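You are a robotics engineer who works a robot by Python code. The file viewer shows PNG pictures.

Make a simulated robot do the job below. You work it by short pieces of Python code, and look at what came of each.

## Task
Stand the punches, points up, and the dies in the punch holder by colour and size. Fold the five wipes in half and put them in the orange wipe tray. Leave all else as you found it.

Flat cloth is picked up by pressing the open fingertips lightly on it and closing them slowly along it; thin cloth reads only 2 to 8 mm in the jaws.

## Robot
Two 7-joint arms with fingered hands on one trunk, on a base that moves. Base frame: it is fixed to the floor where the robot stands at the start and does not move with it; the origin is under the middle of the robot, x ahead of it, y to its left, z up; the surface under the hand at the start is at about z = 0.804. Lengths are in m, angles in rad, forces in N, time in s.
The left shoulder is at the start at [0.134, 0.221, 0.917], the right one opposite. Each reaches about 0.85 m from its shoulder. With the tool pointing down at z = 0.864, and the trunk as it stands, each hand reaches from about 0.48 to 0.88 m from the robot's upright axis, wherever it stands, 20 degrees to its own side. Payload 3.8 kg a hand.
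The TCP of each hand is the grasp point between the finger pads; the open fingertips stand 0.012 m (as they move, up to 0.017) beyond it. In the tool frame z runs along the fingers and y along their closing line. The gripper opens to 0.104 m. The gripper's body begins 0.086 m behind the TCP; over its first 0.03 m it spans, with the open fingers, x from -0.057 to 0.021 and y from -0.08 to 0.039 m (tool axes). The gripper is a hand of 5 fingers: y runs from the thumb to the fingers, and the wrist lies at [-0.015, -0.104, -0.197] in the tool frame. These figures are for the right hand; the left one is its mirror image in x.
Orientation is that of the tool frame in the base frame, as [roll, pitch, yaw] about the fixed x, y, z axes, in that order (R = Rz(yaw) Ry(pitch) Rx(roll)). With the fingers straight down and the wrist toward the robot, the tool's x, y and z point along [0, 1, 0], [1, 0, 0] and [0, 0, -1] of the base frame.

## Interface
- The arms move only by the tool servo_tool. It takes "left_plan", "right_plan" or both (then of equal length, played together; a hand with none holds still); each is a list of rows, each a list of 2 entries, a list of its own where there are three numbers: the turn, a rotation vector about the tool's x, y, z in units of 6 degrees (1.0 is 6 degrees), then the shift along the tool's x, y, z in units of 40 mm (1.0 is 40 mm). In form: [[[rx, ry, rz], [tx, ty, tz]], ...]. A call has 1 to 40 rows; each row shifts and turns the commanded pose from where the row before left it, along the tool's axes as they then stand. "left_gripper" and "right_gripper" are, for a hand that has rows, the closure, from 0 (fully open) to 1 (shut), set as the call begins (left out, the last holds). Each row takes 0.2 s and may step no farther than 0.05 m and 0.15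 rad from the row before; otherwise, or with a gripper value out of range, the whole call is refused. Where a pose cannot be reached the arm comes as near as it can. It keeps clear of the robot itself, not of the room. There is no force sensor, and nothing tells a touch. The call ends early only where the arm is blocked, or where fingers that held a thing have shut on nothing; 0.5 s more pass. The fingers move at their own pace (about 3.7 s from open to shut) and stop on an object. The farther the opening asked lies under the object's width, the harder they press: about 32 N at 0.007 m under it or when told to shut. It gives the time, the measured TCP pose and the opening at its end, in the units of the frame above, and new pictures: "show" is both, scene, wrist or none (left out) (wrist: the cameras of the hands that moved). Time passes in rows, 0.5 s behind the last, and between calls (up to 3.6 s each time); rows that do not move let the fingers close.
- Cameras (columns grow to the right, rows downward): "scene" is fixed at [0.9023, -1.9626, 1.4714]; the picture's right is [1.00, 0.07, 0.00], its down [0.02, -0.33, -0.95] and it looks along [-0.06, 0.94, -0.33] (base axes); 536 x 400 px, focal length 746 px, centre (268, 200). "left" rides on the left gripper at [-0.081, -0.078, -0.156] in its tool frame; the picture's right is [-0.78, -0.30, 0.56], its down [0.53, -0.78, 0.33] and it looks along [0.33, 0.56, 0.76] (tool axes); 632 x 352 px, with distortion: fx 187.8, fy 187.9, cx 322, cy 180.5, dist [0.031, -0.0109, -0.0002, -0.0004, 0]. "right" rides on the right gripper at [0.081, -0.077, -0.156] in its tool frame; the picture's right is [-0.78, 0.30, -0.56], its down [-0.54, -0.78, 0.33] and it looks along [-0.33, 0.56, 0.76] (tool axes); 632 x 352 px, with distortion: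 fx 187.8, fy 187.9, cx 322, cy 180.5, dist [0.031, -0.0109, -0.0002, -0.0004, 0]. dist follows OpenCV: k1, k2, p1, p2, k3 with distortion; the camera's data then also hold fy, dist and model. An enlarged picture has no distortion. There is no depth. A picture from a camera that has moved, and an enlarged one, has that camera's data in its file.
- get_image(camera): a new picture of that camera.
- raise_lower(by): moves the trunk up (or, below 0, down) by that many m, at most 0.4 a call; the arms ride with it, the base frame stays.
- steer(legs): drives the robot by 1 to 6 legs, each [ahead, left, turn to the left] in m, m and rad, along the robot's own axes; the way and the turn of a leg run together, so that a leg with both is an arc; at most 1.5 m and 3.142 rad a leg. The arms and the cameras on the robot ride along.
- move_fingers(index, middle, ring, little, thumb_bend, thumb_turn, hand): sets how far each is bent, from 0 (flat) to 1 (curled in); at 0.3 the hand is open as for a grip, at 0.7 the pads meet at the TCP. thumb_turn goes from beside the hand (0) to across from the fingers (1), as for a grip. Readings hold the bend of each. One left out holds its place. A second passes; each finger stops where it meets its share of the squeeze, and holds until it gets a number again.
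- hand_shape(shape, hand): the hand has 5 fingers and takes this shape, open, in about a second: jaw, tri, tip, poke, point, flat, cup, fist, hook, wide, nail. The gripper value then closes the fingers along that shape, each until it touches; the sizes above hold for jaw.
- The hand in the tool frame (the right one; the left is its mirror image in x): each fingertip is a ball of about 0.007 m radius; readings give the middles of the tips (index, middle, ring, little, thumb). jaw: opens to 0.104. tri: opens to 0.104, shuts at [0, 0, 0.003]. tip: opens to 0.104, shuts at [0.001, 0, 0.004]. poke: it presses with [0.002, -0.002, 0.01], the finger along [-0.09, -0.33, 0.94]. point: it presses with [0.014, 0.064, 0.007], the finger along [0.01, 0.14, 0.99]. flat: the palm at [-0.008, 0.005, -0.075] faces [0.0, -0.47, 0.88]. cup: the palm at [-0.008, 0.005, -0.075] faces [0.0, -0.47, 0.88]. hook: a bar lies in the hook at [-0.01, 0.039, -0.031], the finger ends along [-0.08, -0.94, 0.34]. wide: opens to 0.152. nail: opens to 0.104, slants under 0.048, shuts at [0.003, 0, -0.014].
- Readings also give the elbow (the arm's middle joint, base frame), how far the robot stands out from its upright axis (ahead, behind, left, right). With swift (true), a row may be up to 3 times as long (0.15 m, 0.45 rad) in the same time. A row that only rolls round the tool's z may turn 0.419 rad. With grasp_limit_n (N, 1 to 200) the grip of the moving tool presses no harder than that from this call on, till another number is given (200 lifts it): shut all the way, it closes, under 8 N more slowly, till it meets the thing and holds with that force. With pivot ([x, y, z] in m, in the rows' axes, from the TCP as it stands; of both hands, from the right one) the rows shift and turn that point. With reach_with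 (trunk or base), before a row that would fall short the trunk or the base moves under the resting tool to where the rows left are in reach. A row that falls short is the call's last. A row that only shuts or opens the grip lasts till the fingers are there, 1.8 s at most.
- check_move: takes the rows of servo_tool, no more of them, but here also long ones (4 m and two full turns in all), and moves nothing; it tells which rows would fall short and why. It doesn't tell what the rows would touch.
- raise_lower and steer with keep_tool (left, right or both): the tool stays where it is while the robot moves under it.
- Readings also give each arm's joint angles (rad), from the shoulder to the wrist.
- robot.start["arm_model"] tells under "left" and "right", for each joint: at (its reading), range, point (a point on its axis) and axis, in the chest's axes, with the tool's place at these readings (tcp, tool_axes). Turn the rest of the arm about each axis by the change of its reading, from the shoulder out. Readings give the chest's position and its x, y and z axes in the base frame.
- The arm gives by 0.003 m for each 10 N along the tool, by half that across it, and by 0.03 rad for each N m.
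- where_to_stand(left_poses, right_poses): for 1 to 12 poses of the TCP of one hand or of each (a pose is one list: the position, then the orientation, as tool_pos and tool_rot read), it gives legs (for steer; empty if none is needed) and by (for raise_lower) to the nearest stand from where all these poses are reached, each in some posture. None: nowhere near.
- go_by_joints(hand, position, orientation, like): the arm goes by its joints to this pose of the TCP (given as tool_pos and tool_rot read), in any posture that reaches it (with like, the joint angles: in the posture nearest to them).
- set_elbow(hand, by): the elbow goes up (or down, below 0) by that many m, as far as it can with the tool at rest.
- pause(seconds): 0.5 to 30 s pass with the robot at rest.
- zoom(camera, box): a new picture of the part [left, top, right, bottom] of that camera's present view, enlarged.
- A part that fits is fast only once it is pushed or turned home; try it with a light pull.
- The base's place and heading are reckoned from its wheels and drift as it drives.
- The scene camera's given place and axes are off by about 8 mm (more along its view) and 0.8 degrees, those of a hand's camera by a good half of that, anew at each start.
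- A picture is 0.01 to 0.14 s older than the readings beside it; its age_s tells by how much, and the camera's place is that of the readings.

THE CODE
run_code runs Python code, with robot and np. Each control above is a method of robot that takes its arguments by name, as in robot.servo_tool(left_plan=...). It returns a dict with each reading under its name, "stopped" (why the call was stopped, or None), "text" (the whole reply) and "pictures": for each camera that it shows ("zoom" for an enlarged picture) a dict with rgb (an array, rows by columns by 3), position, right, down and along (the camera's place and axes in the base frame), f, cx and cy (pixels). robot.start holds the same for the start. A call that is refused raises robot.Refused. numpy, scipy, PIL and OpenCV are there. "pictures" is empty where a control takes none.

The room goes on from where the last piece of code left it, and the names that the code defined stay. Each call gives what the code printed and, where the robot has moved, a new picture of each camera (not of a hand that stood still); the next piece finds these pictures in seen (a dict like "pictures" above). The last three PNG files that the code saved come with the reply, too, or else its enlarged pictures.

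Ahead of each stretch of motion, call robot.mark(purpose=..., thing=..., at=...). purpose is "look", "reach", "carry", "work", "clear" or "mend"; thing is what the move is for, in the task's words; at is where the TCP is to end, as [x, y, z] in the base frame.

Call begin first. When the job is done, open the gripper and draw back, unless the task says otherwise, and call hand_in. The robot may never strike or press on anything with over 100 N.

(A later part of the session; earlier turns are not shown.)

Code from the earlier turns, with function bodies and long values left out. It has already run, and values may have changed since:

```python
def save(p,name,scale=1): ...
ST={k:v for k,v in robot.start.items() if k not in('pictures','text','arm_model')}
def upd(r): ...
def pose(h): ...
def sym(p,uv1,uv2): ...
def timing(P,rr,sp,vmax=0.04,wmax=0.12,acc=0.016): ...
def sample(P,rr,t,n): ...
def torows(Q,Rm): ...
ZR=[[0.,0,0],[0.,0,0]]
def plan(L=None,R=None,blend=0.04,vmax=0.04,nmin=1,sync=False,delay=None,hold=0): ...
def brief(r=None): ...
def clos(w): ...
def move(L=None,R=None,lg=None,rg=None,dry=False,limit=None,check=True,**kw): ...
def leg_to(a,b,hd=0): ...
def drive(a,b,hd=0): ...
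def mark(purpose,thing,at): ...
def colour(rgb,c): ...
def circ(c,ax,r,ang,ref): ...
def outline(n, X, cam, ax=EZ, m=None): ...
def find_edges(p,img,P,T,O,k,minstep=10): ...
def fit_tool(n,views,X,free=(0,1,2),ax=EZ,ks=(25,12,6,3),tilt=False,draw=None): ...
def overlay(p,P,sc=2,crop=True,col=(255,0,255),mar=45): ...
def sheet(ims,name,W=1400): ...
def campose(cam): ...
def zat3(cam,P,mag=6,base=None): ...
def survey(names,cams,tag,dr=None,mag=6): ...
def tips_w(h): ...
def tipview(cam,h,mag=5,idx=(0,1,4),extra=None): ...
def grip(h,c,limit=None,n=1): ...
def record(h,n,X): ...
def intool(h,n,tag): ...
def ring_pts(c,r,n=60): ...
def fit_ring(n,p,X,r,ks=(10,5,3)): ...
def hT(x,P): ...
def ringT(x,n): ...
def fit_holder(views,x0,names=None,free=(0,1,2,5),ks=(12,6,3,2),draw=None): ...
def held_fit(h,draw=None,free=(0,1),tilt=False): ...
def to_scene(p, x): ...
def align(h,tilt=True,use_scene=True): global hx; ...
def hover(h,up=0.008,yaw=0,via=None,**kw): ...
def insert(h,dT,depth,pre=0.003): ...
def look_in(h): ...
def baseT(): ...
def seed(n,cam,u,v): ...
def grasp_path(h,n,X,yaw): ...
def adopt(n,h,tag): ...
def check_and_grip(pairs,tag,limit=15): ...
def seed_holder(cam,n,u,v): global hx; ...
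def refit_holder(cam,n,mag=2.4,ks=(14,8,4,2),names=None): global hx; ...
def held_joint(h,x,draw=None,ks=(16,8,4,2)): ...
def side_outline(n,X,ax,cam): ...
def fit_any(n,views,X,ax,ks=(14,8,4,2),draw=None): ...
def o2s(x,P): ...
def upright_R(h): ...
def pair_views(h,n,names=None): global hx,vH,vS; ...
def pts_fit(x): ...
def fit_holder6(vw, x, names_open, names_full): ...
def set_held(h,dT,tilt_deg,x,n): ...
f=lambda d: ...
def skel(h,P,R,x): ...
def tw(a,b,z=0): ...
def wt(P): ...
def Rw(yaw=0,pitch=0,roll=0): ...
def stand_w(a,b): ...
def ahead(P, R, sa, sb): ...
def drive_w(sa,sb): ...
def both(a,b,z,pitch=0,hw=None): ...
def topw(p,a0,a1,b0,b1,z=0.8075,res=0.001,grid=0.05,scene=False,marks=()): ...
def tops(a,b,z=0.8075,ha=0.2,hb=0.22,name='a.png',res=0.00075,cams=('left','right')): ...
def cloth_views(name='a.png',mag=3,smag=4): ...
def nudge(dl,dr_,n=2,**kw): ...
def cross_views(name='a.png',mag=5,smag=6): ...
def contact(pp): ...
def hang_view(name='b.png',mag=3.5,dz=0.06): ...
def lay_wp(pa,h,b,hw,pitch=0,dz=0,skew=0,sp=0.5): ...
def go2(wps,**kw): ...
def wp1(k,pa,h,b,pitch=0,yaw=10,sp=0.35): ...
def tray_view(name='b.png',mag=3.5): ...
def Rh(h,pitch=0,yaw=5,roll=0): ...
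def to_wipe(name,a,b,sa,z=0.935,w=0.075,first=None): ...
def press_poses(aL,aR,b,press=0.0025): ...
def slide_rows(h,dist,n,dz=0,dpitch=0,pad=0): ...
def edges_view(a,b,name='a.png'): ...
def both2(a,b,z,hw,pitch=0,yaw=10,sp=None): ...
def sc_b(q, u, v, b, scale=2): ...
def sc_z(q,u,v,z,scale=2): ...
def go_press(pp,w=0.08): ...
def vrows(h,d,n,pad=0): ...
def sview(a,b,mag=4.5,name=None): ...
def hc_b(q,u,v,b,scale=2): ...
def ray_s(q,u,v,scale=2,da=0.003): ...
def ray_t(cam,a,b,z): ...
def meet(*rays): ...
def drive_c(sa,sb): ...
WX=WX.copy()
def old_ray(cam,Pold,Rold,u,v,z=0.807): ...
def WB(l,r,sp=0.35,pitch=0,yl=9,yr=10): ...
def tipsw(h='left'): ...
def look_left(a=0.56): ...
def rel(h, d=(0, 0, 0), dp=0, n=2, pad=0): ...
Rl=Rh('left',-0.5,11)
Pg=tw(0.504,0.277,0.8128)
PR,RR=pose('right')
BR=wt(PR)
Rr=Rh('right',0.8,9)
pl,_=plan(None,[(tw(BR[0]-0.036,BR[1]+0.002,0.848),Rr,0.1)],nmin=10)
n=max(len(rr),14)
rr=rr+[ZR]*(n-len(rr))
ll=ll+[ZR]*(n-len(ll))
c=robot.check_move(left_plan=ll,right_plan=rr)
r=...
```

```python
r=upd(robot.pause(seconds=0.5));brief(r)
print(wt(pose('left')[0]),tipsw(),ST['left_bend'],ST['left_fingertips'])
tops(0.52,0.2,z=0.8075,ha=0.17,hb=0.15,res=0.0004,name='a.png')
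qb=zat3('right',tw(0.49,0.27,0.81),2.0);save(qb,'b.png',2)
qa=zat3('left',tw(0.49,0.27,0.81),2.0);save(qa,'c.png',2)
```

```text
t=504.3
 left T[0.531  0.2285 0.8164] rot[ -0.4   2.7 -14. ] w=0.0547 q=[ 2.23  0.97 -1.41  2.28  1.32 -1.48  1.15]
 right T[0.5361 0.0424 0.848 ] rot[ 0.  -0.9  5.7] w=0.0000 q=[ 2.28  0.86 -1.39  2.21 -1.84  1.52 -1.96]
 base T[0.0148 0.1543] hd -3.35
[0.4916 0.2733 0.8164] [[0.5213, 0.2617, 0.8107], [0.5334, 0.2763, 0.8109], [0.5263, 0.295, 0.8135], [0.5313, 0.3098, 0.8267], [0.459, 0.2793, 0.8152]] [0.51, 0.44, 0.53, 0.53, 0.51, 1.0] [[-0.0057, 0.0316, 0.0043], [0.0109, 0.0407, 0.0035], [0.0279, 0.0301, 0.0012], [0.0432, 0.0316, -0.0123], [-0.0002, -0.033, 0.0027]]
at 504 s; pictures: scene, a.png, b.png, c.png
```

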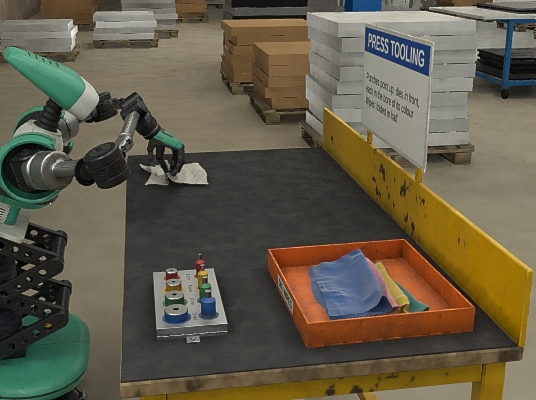

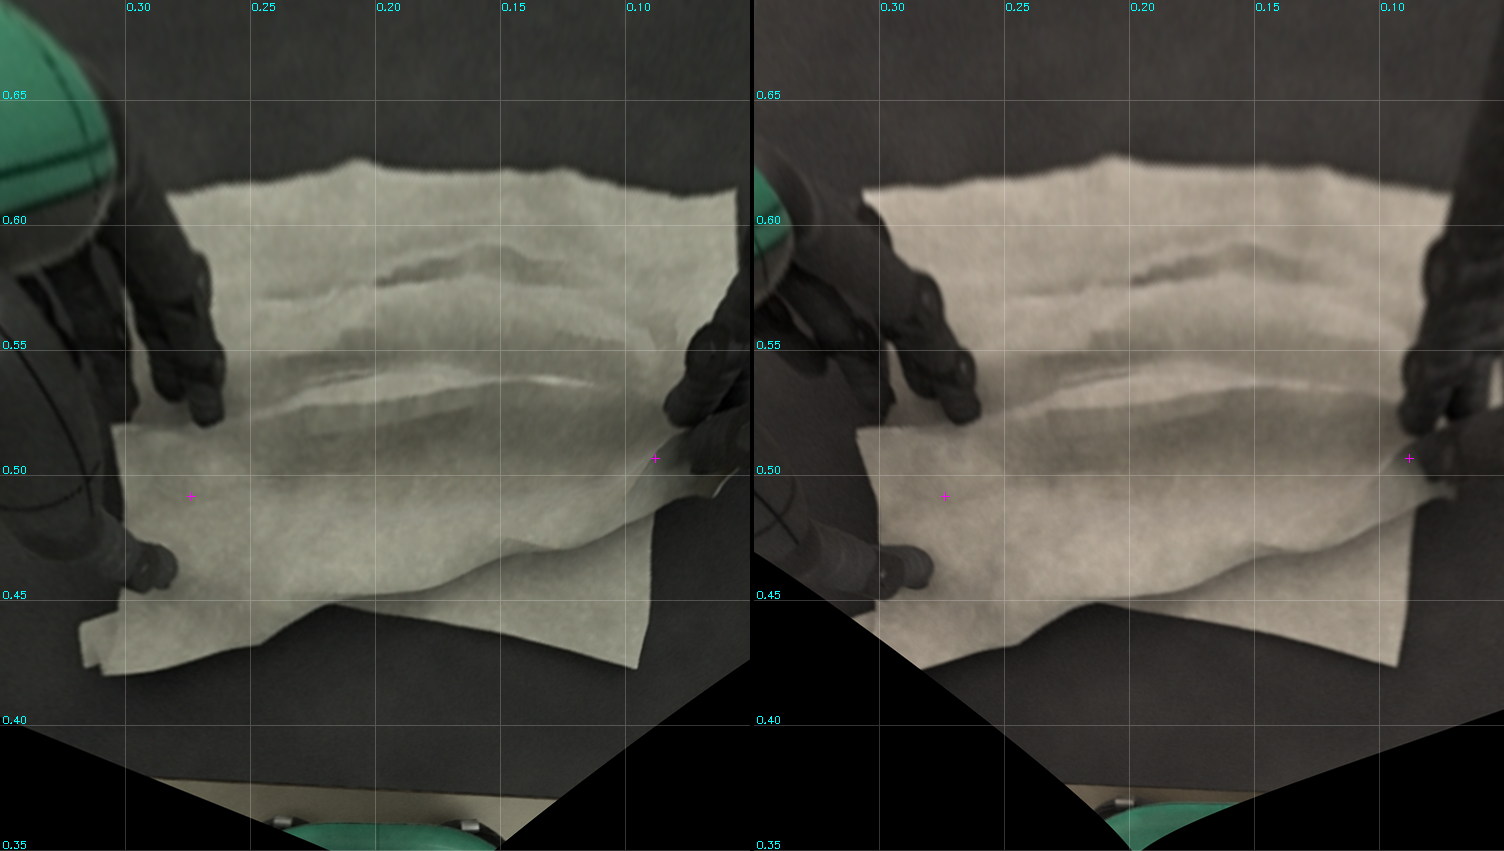

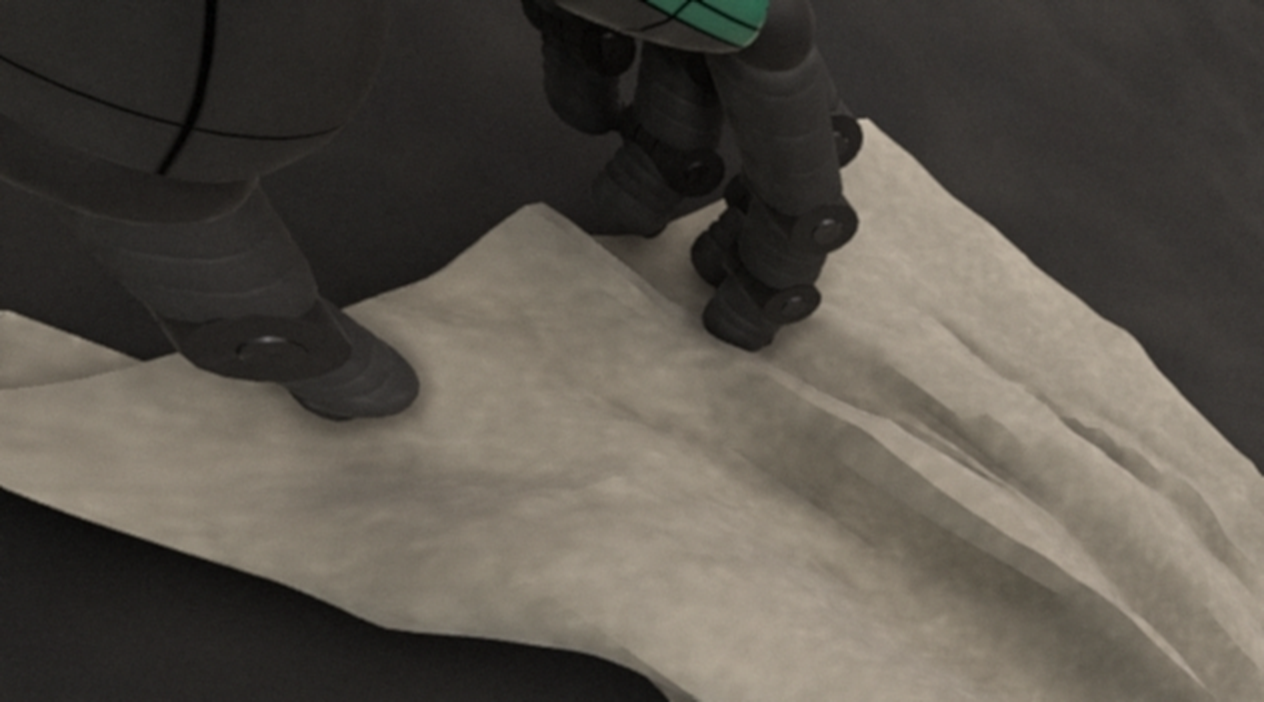

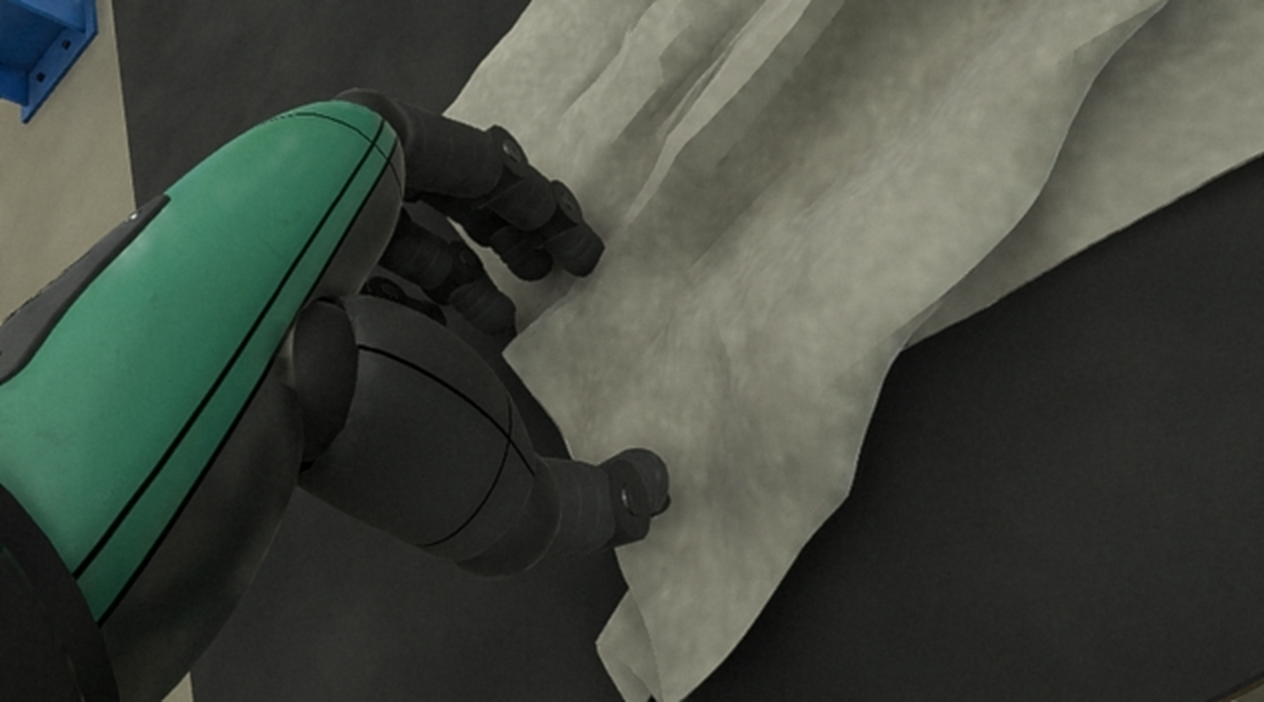

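```python
mark('reach','white wipe',tw(0.505,0.274,0.815))
r=upd(robot.move_fingers(thumb_bend=0.72,thumb_turn=1.0,hand='left'));brief(r)
print(wt(pose('left')[0]),tipsw(),ST['left_bend'],ST['left_fingertips'])
def look2(a=0.5):
    tops(0.52,0.2,z=0.8075,ha=0.17,hb=0.15,res=0.0004,name='a.png')
    qb=zat3('right',tw(a,0.27,0.81),2.2);save(qb,'b.png',2)
    q3=zat3('scene',o2s(WX,tw(0.51,0.2,0.82))[0],6);save(q3,'c.png',2)
look2()
```

```text
t=505.3
 left T[0.531  0.2285 0.8164] rot[ -0.4   2.7 -14. ] w=0.0220 q=[ 2.23  0.97 -1.41  2.28  1.32 -1.48  1.15]
 right T[0.5361 0.0424 0.8479] rot[ 0.  -0.9  5.7] w=0.0000 q=[ 2.28  0.86 -1.39  2.21 -1.84  1.52 -1.96]
 base T[0.0148 0.1543] hd -3.35
[0.4916 0.2733 0.8164] [[0.5213, 0.2617, 0.8107], [0.5334, 0.2763, 0.8109], [0.5263, 0.295, 0.8135], [0.5313, 0.3098, 0.8267], [0.486, 0.2732, 0.8145]] [0.51, 0.44, 0.53, 0.53, 0.72, 1.0] [[-0.0057, 0.0316, 0.0043], [0.0109, 0.0407, 0.0035], [0.0279, 0.0301, 0.0012], [0.0432, 0.0316, -0.0123], [-0.0011, -0.0054, 0.0022]]
at 505 s; pictures: scene, left, a.png, b.png, c.png
```

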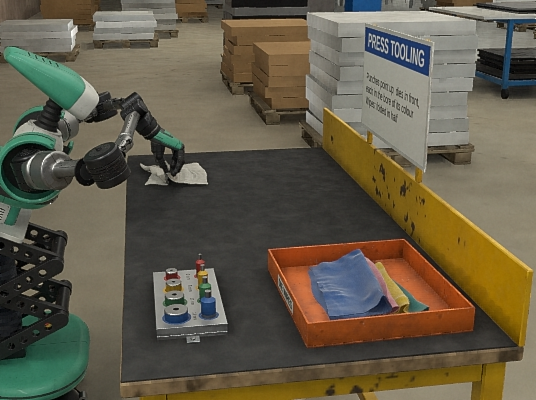

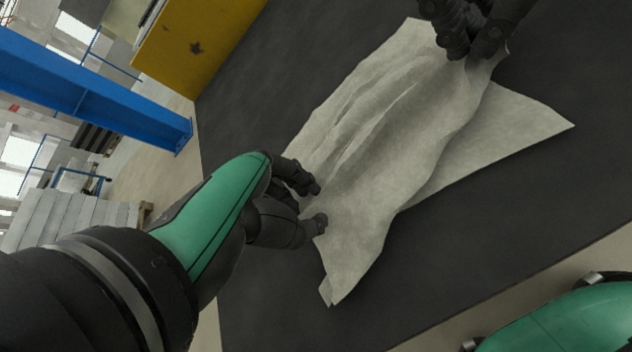

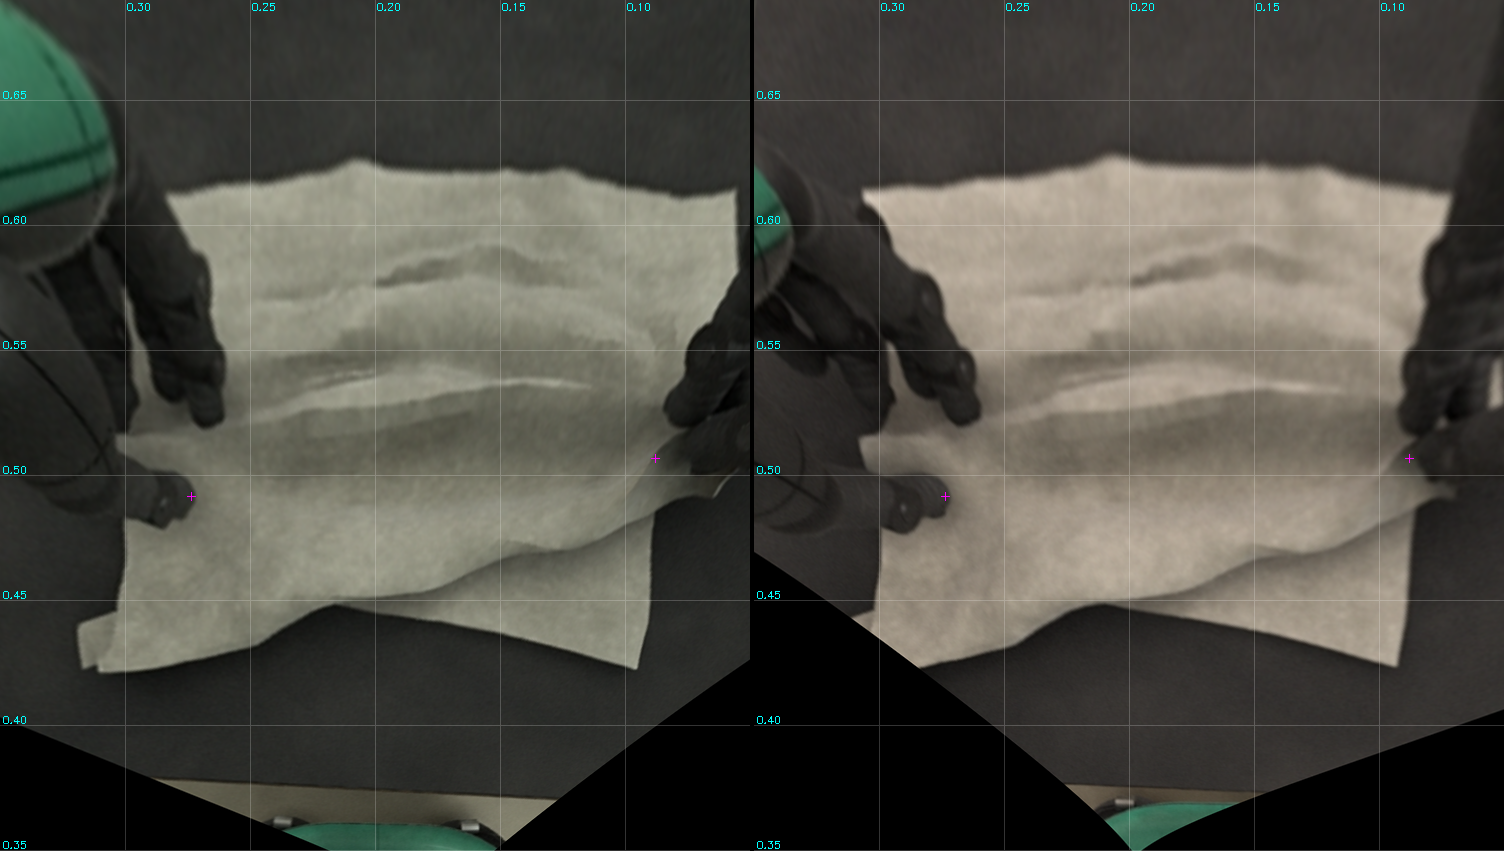

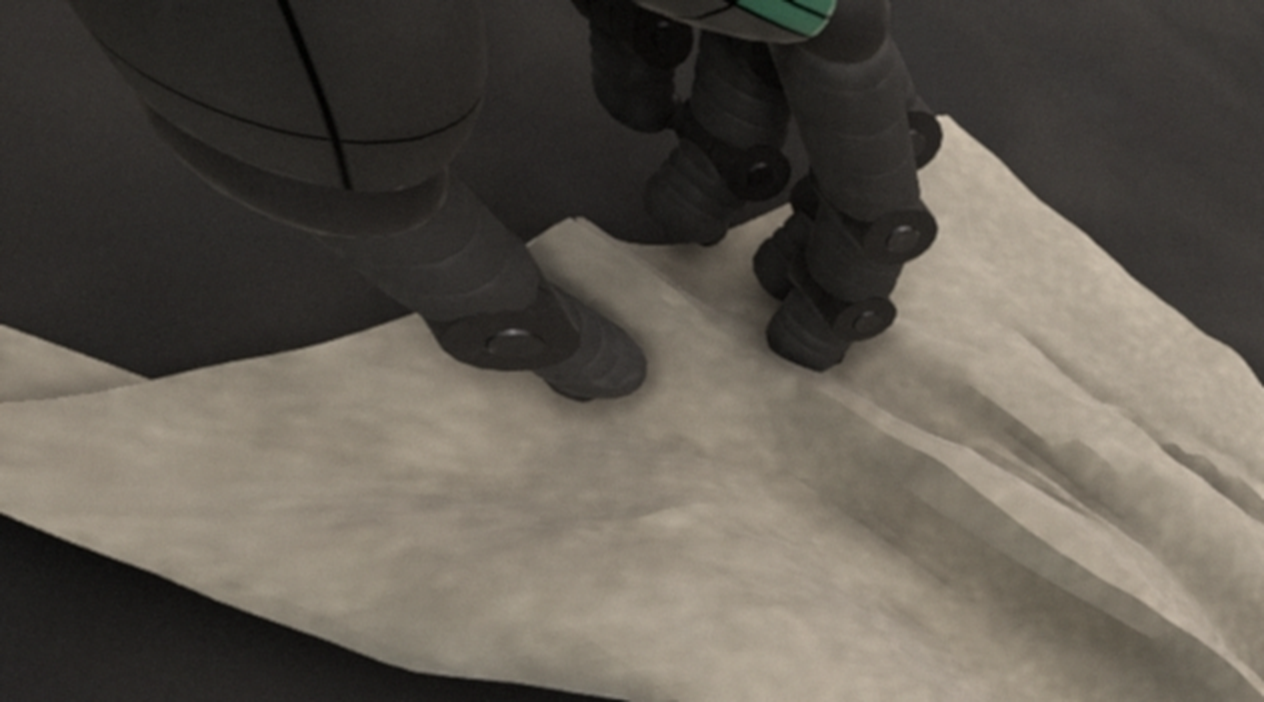

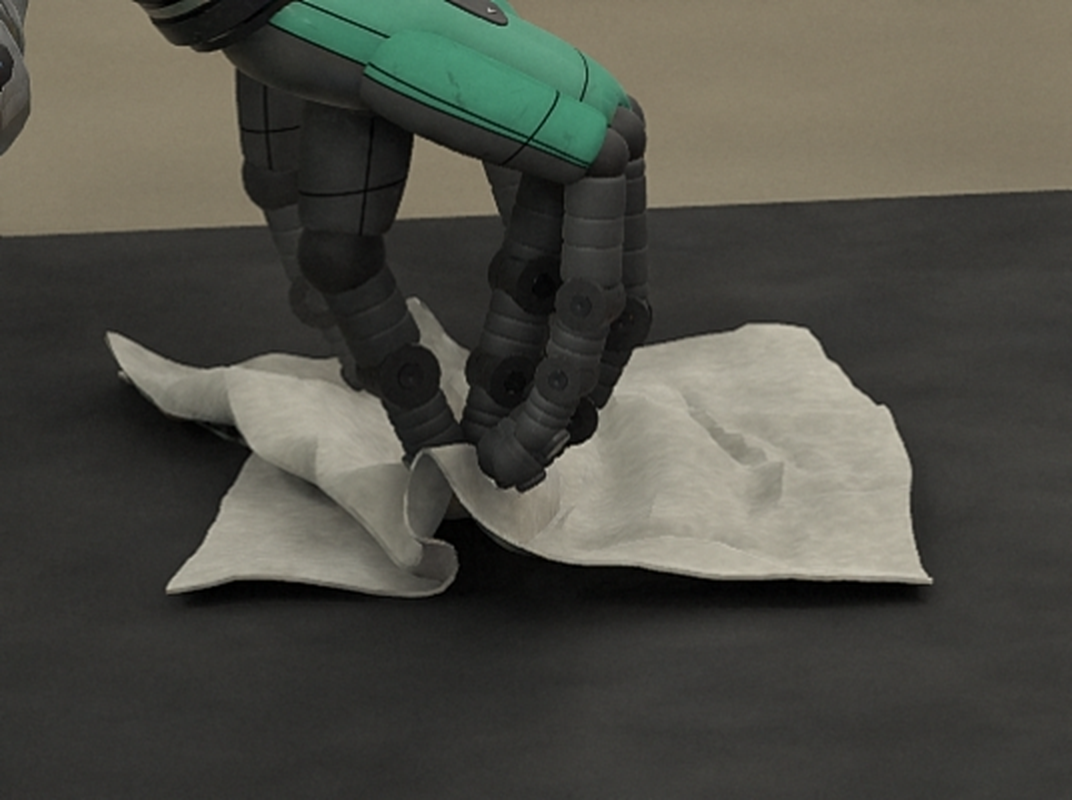

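```python
mark('reach','white wipe',tw(0.470,0.274,0.814))
r=upd(robot.servo_tool(left_plan=rel('left',(0,0,-0.004),4.3,3)+rel('left',(-0.021,0,0),0,5)));brief(r)
print(wt(pose('left')[0]),tipsw(),ST['left_bend'],ST['left_fingertips'])
look2(0.49)
```

```text
t=507.3
 left T[0.5112 0.2298 0.8129] rot[ -0.3  -1.9 -13.9] w=0.0223 q=[ 2.22  1.02 -1.4   2.41  1.24 -1.48  1.23]
 right T[0.5362 0.0425 0.8478] rot[ 0.  -0.9  5.7] w=0.0000 q=[ 2.28  0.86 -1.39  2.21 -1.84  1.52 -1.96]
 base T[0.0148 0.1543] hd -3.35
[0.4717 0.2735 0.8129] [[0.504, 0.2608, 0.8102], [0.5156, 0.2764, 0.8108], [0.5065, 0.2952, 0.8127], [0.5104, 0.3101, 0.8262], [0.4686, 0.2733, 0.8118]] [0.49, 0.43, 0.53, 0.53, 0.73, 1.0] [[-0.0064, 0.034, 0.0038], [0.0111, 0.0425, 0.0035], [0.0279, 0.0301, 0.0012], [0.0432, 0.0316, -0.0123], [-0.0008, -0.003, 0.001]]
at 507 s; pictures: scene, left, a.png, b.png, c.png
```

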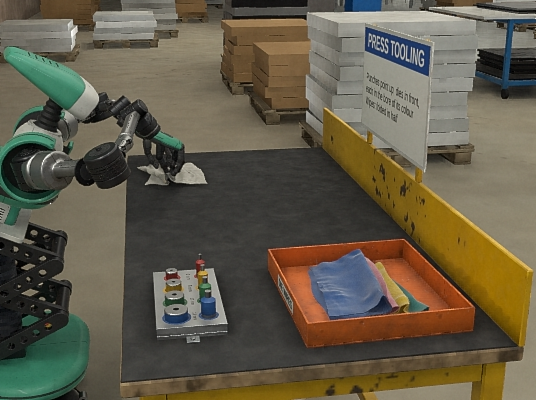

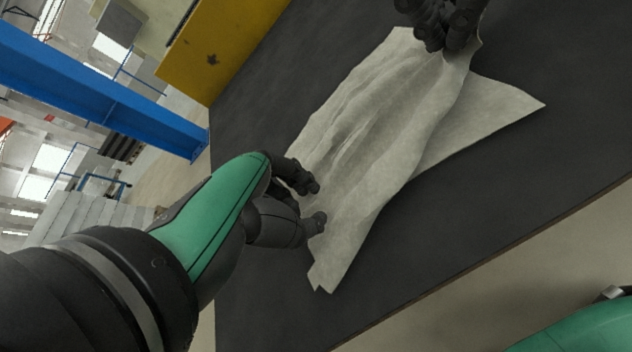

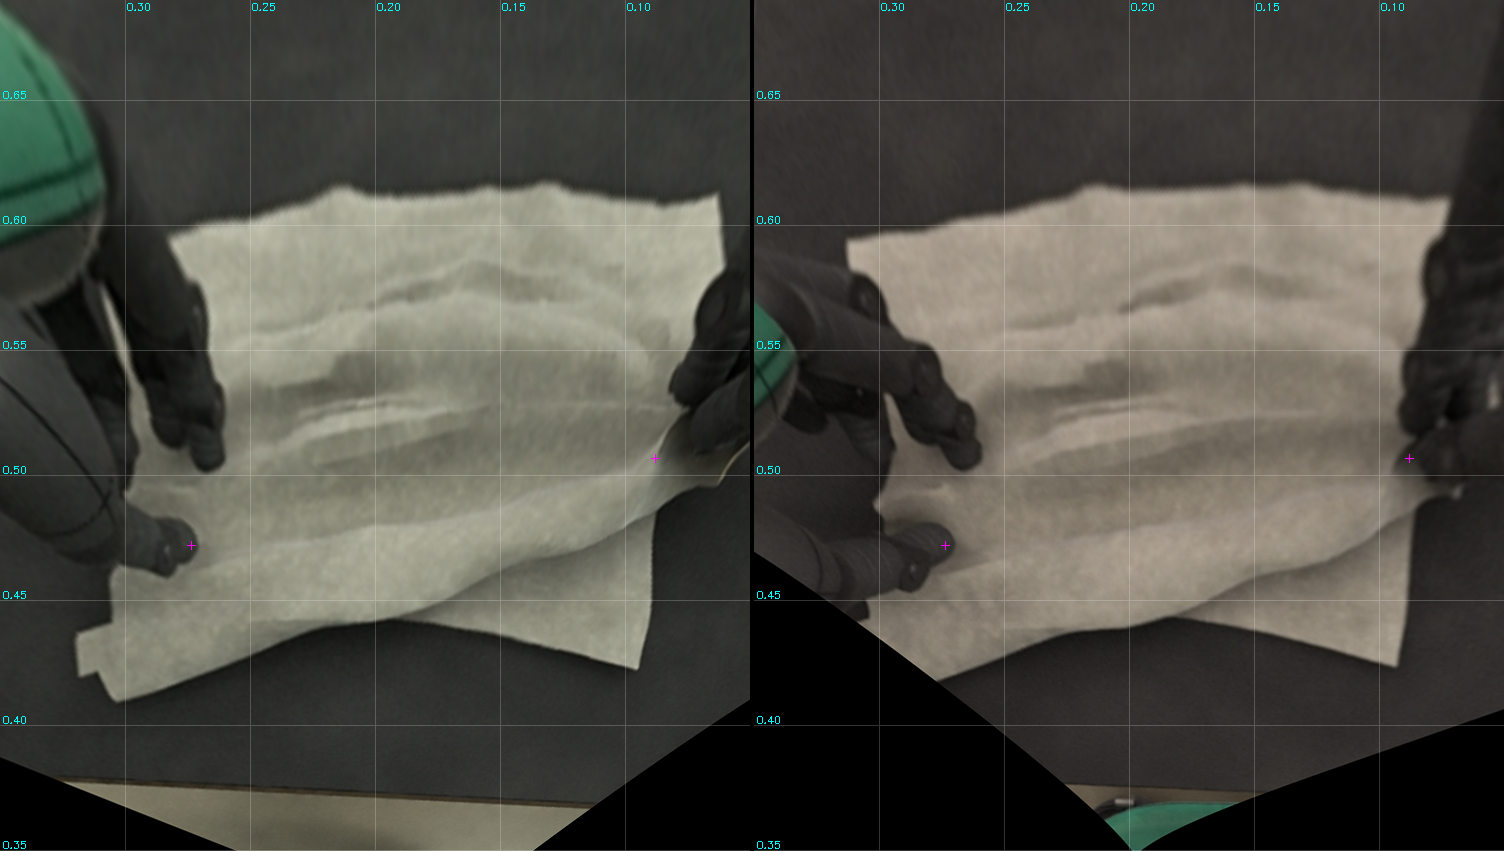

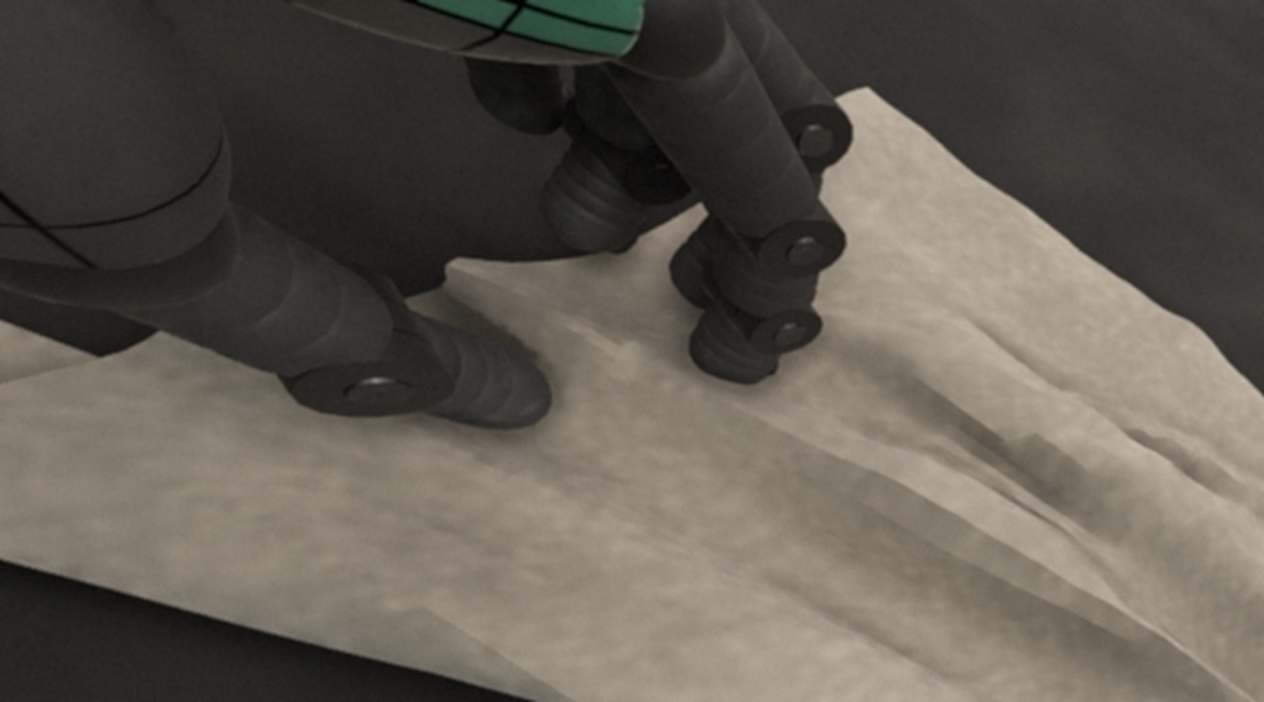

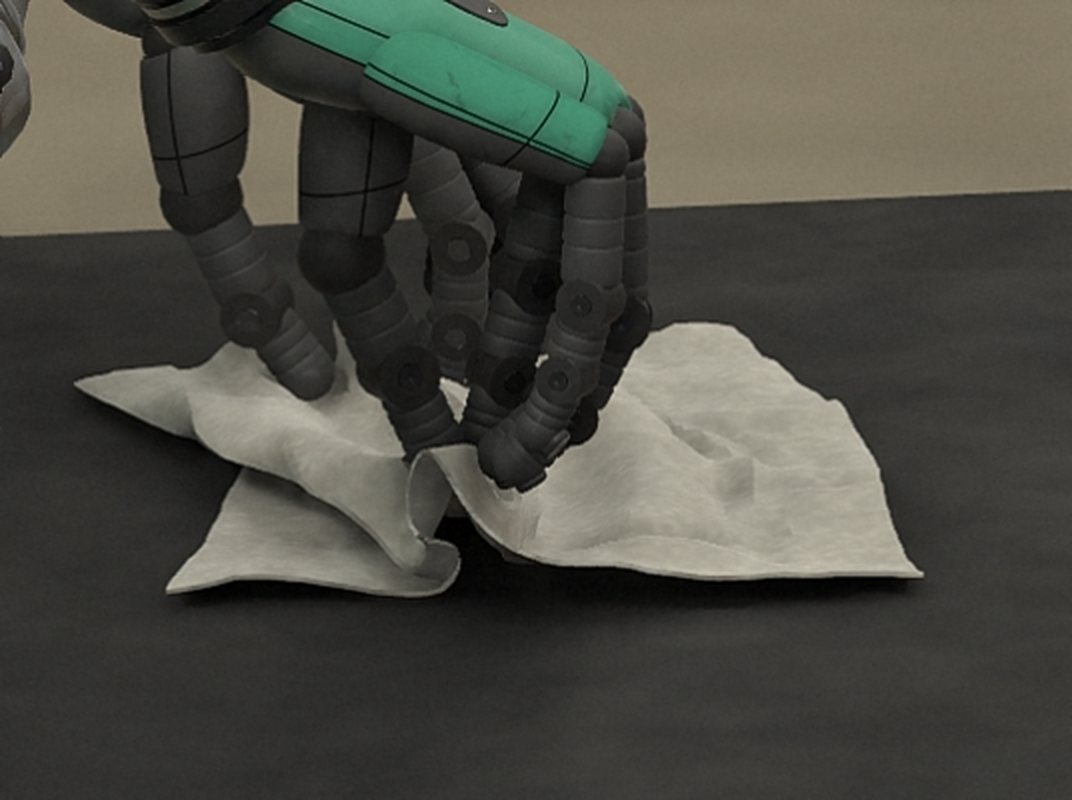

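```python
PR,RR=pose('right');BR=wt(PR)
pl,_=plan(None,[(tw(0.540,BR[1],0.848),Rr,0.1)],nmin=10)
rr=pl['right_plan']
ll=rel('left',(0,0,-0.001),0,1)+rel('left',(0.056,0,0),0,9)
n=max(len(rr),len(ll));rr=rr+[ZR]*(n-len(rr));ll=ll+[ZR]*(n-len(ll))
c=robot.check_move(left_plan=ll,right_plan=rr);print(c['text'][:60])
if 'every row is in reach' in c['text']:
    mark('mend','white wipe',tw(0.527,0.273,0.813))
    r=upd(robot.servo_tool(left_plan=ll,right_plan=rr));brief(r)
    print(wt(pose('left')[0]),tipsw(),ST['left_bend'],ST['left_fingertips'])
    look2(0.53)
```

```text
every row is in reach
left fingertips at the last pose, as n
t=510.5
 left T[0.5631 0.2261 0.8126] rot[ -0.4  -1.5 -14.3] w=0.0133 q=[ 2.2   0.96 -1.44  2.23  1.22 -1.41  1.12]
 right T[0.5695 0.0409 0.848 ] rot[-0.5 -0.9  6.2] w=0.0000 q=[ 2.26  0.82 -1.41  2.09 -1.87  1.49 -2.04]
 base T[0.0148 0.1543] hd -3.35
[0.5238 0.2725 0.8126] [[0.5481, 0.2613, 0.8104], [0.5584, 0.2768, 0.8113], [0.5587, 0.294, 0.8121], [0.5628, 0.3089, 0.8256], [0.5208, 0.2717, 0.8115]] [0.56, 0.51, 0.53, 0.53, 0.73, 1.0] [[-0.0063, 0.026, 0.0029], [0.0109, 0.0331, 0.0022], [0.0279, 0.0301, 0.0012], [0.0432, 0.0316, -0.0123], [-0.0014, -0.0028, 0.001]]
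at 510 s; pictures: scene, right, left, a.png, b.png, c.png
```

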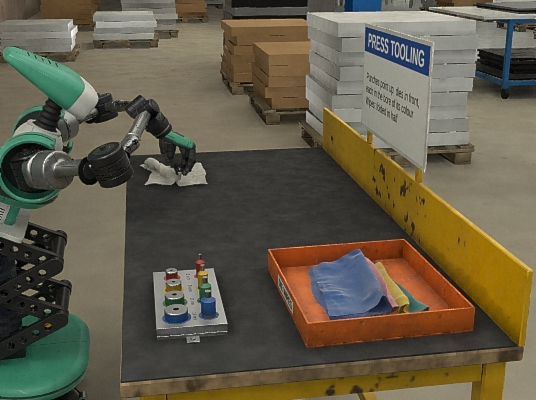

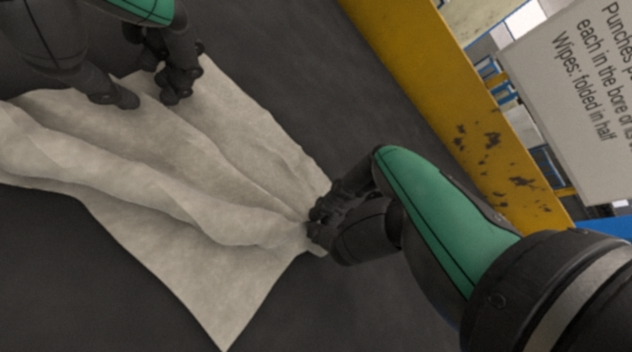

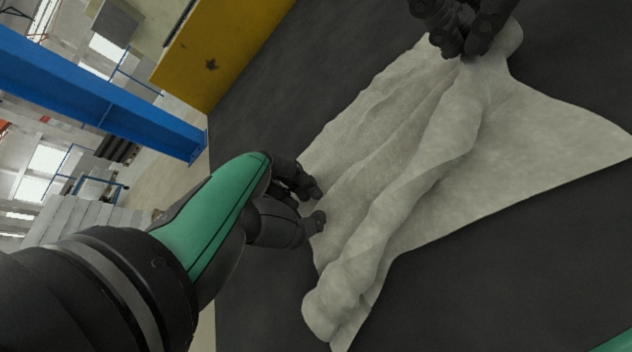

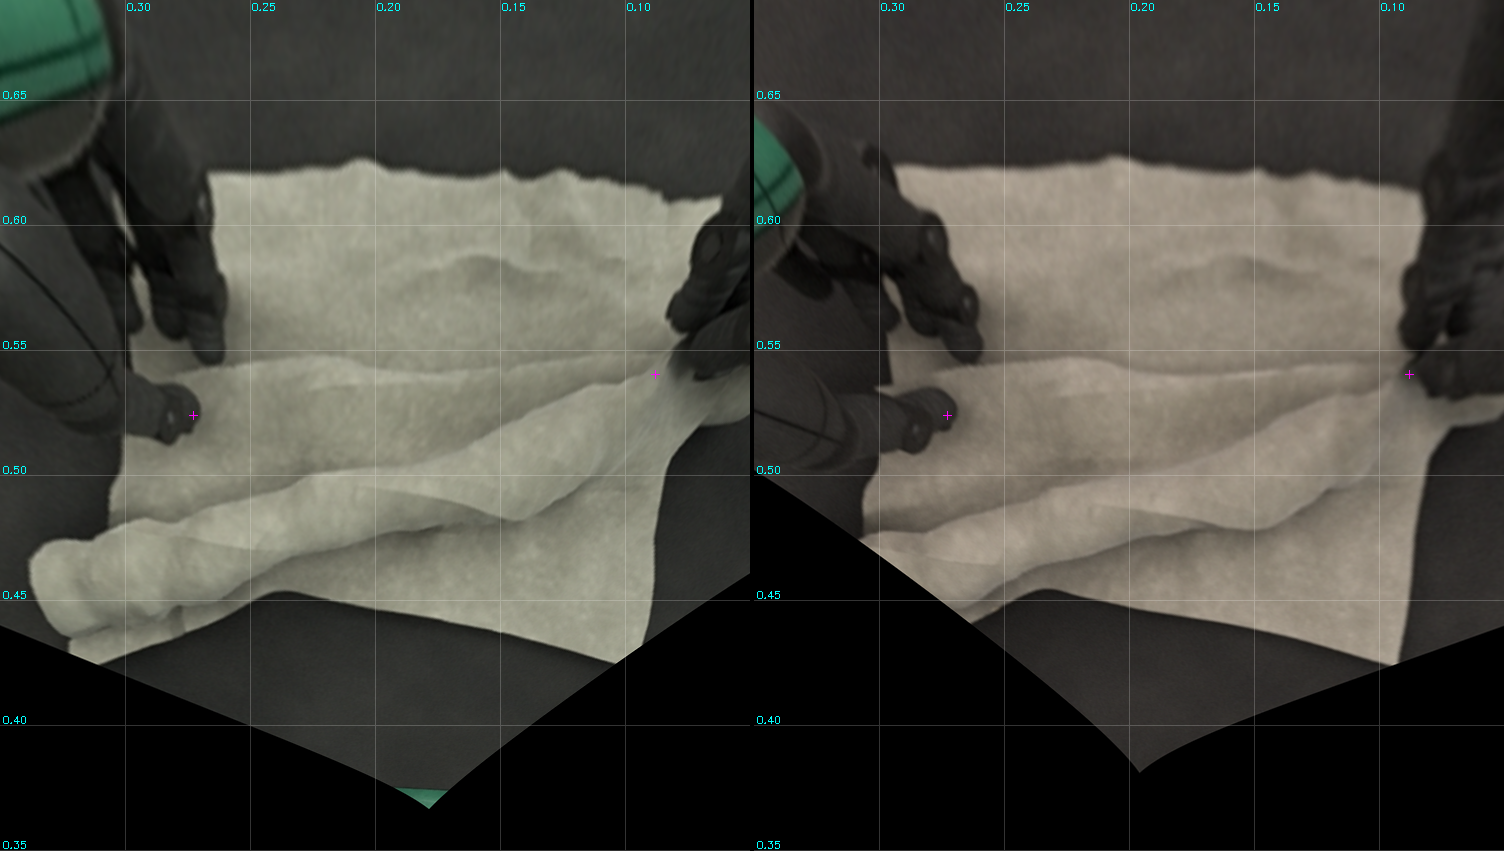

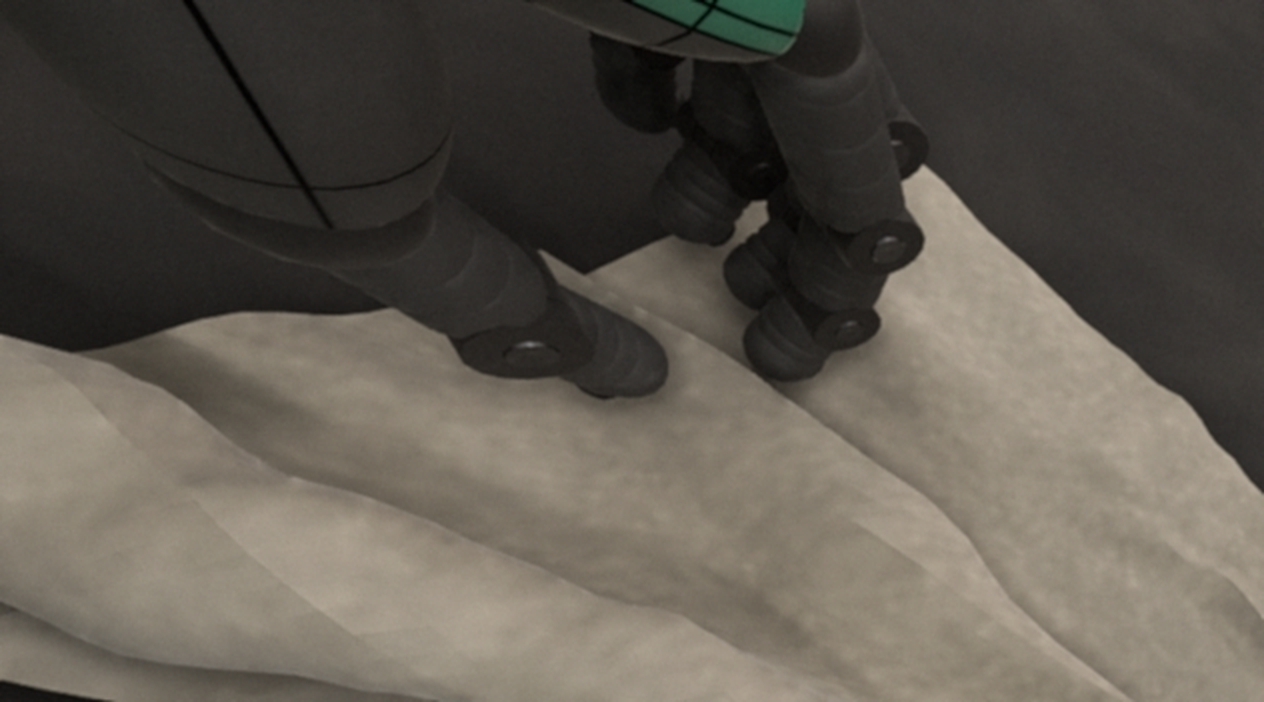

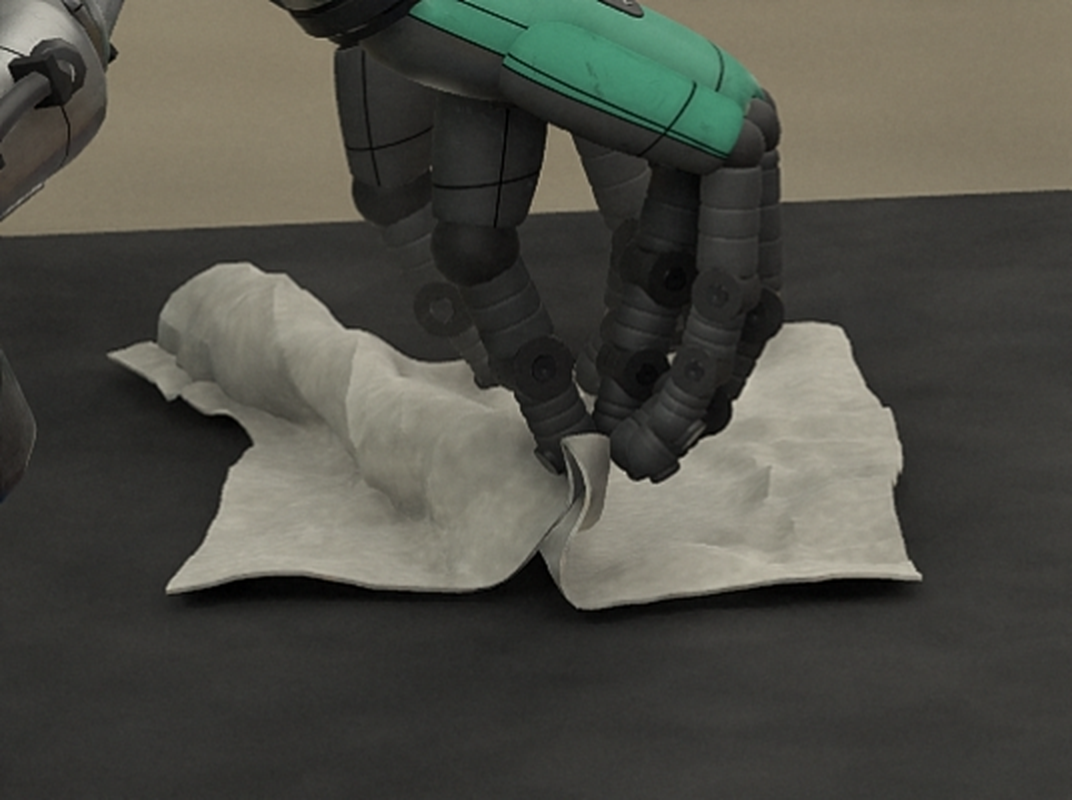

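```python
mark('mend','white wipe',pose('left')[0])
r=upd(robot.move_fingers(thumb_bend=0.45,thumb_turn=1.0,hand='left'));brief(r)
print(wt(pose('left')[0]),tipsw(),ST['left_bend'],ST['left_fingertips'])
look2(0.51)
```

```text
t=511.7
 left T[0.5682 0.2257 0.8138] rot[ -0.3  -1.3 -13.9] w=0.0418 q=[ 2.21  0.95 -1.44  2.21  1.22 -1.41  1.11]
 right T[0.5705 0.0405 0.847 ] rot[-0.4 -0.9  6.2] w=0.0000 q=[ 2.26  0.82 -1.41  2.09 -1.87  1.49 -2.04]
 base T[0.0149 0.1543] hd -3.35
[0.5288 0.2724 0.8138] [[0.5597, 0.2608, 0.8102], [0.567, 0.2766, 0.811], [0.5637, 0.2942, 0.8132], [0.5677, 0.309, 0.8267], [0.5036, 0.2751, 0.8109]] [0.51, 0.48, 0.53, 0.53, 0.55, 1.0] [[-0.0056, 0.0324, 0.0043], [0.0113, 0.0366, 0.0036], [0.0279, 0.0301, 0.0012], [0.0432, 0.0316, -0.0123], [-0.0021, -0.0254, 0.0023]]
at 512 s; pictures: scene, left, a.png, b.png, c.png
```

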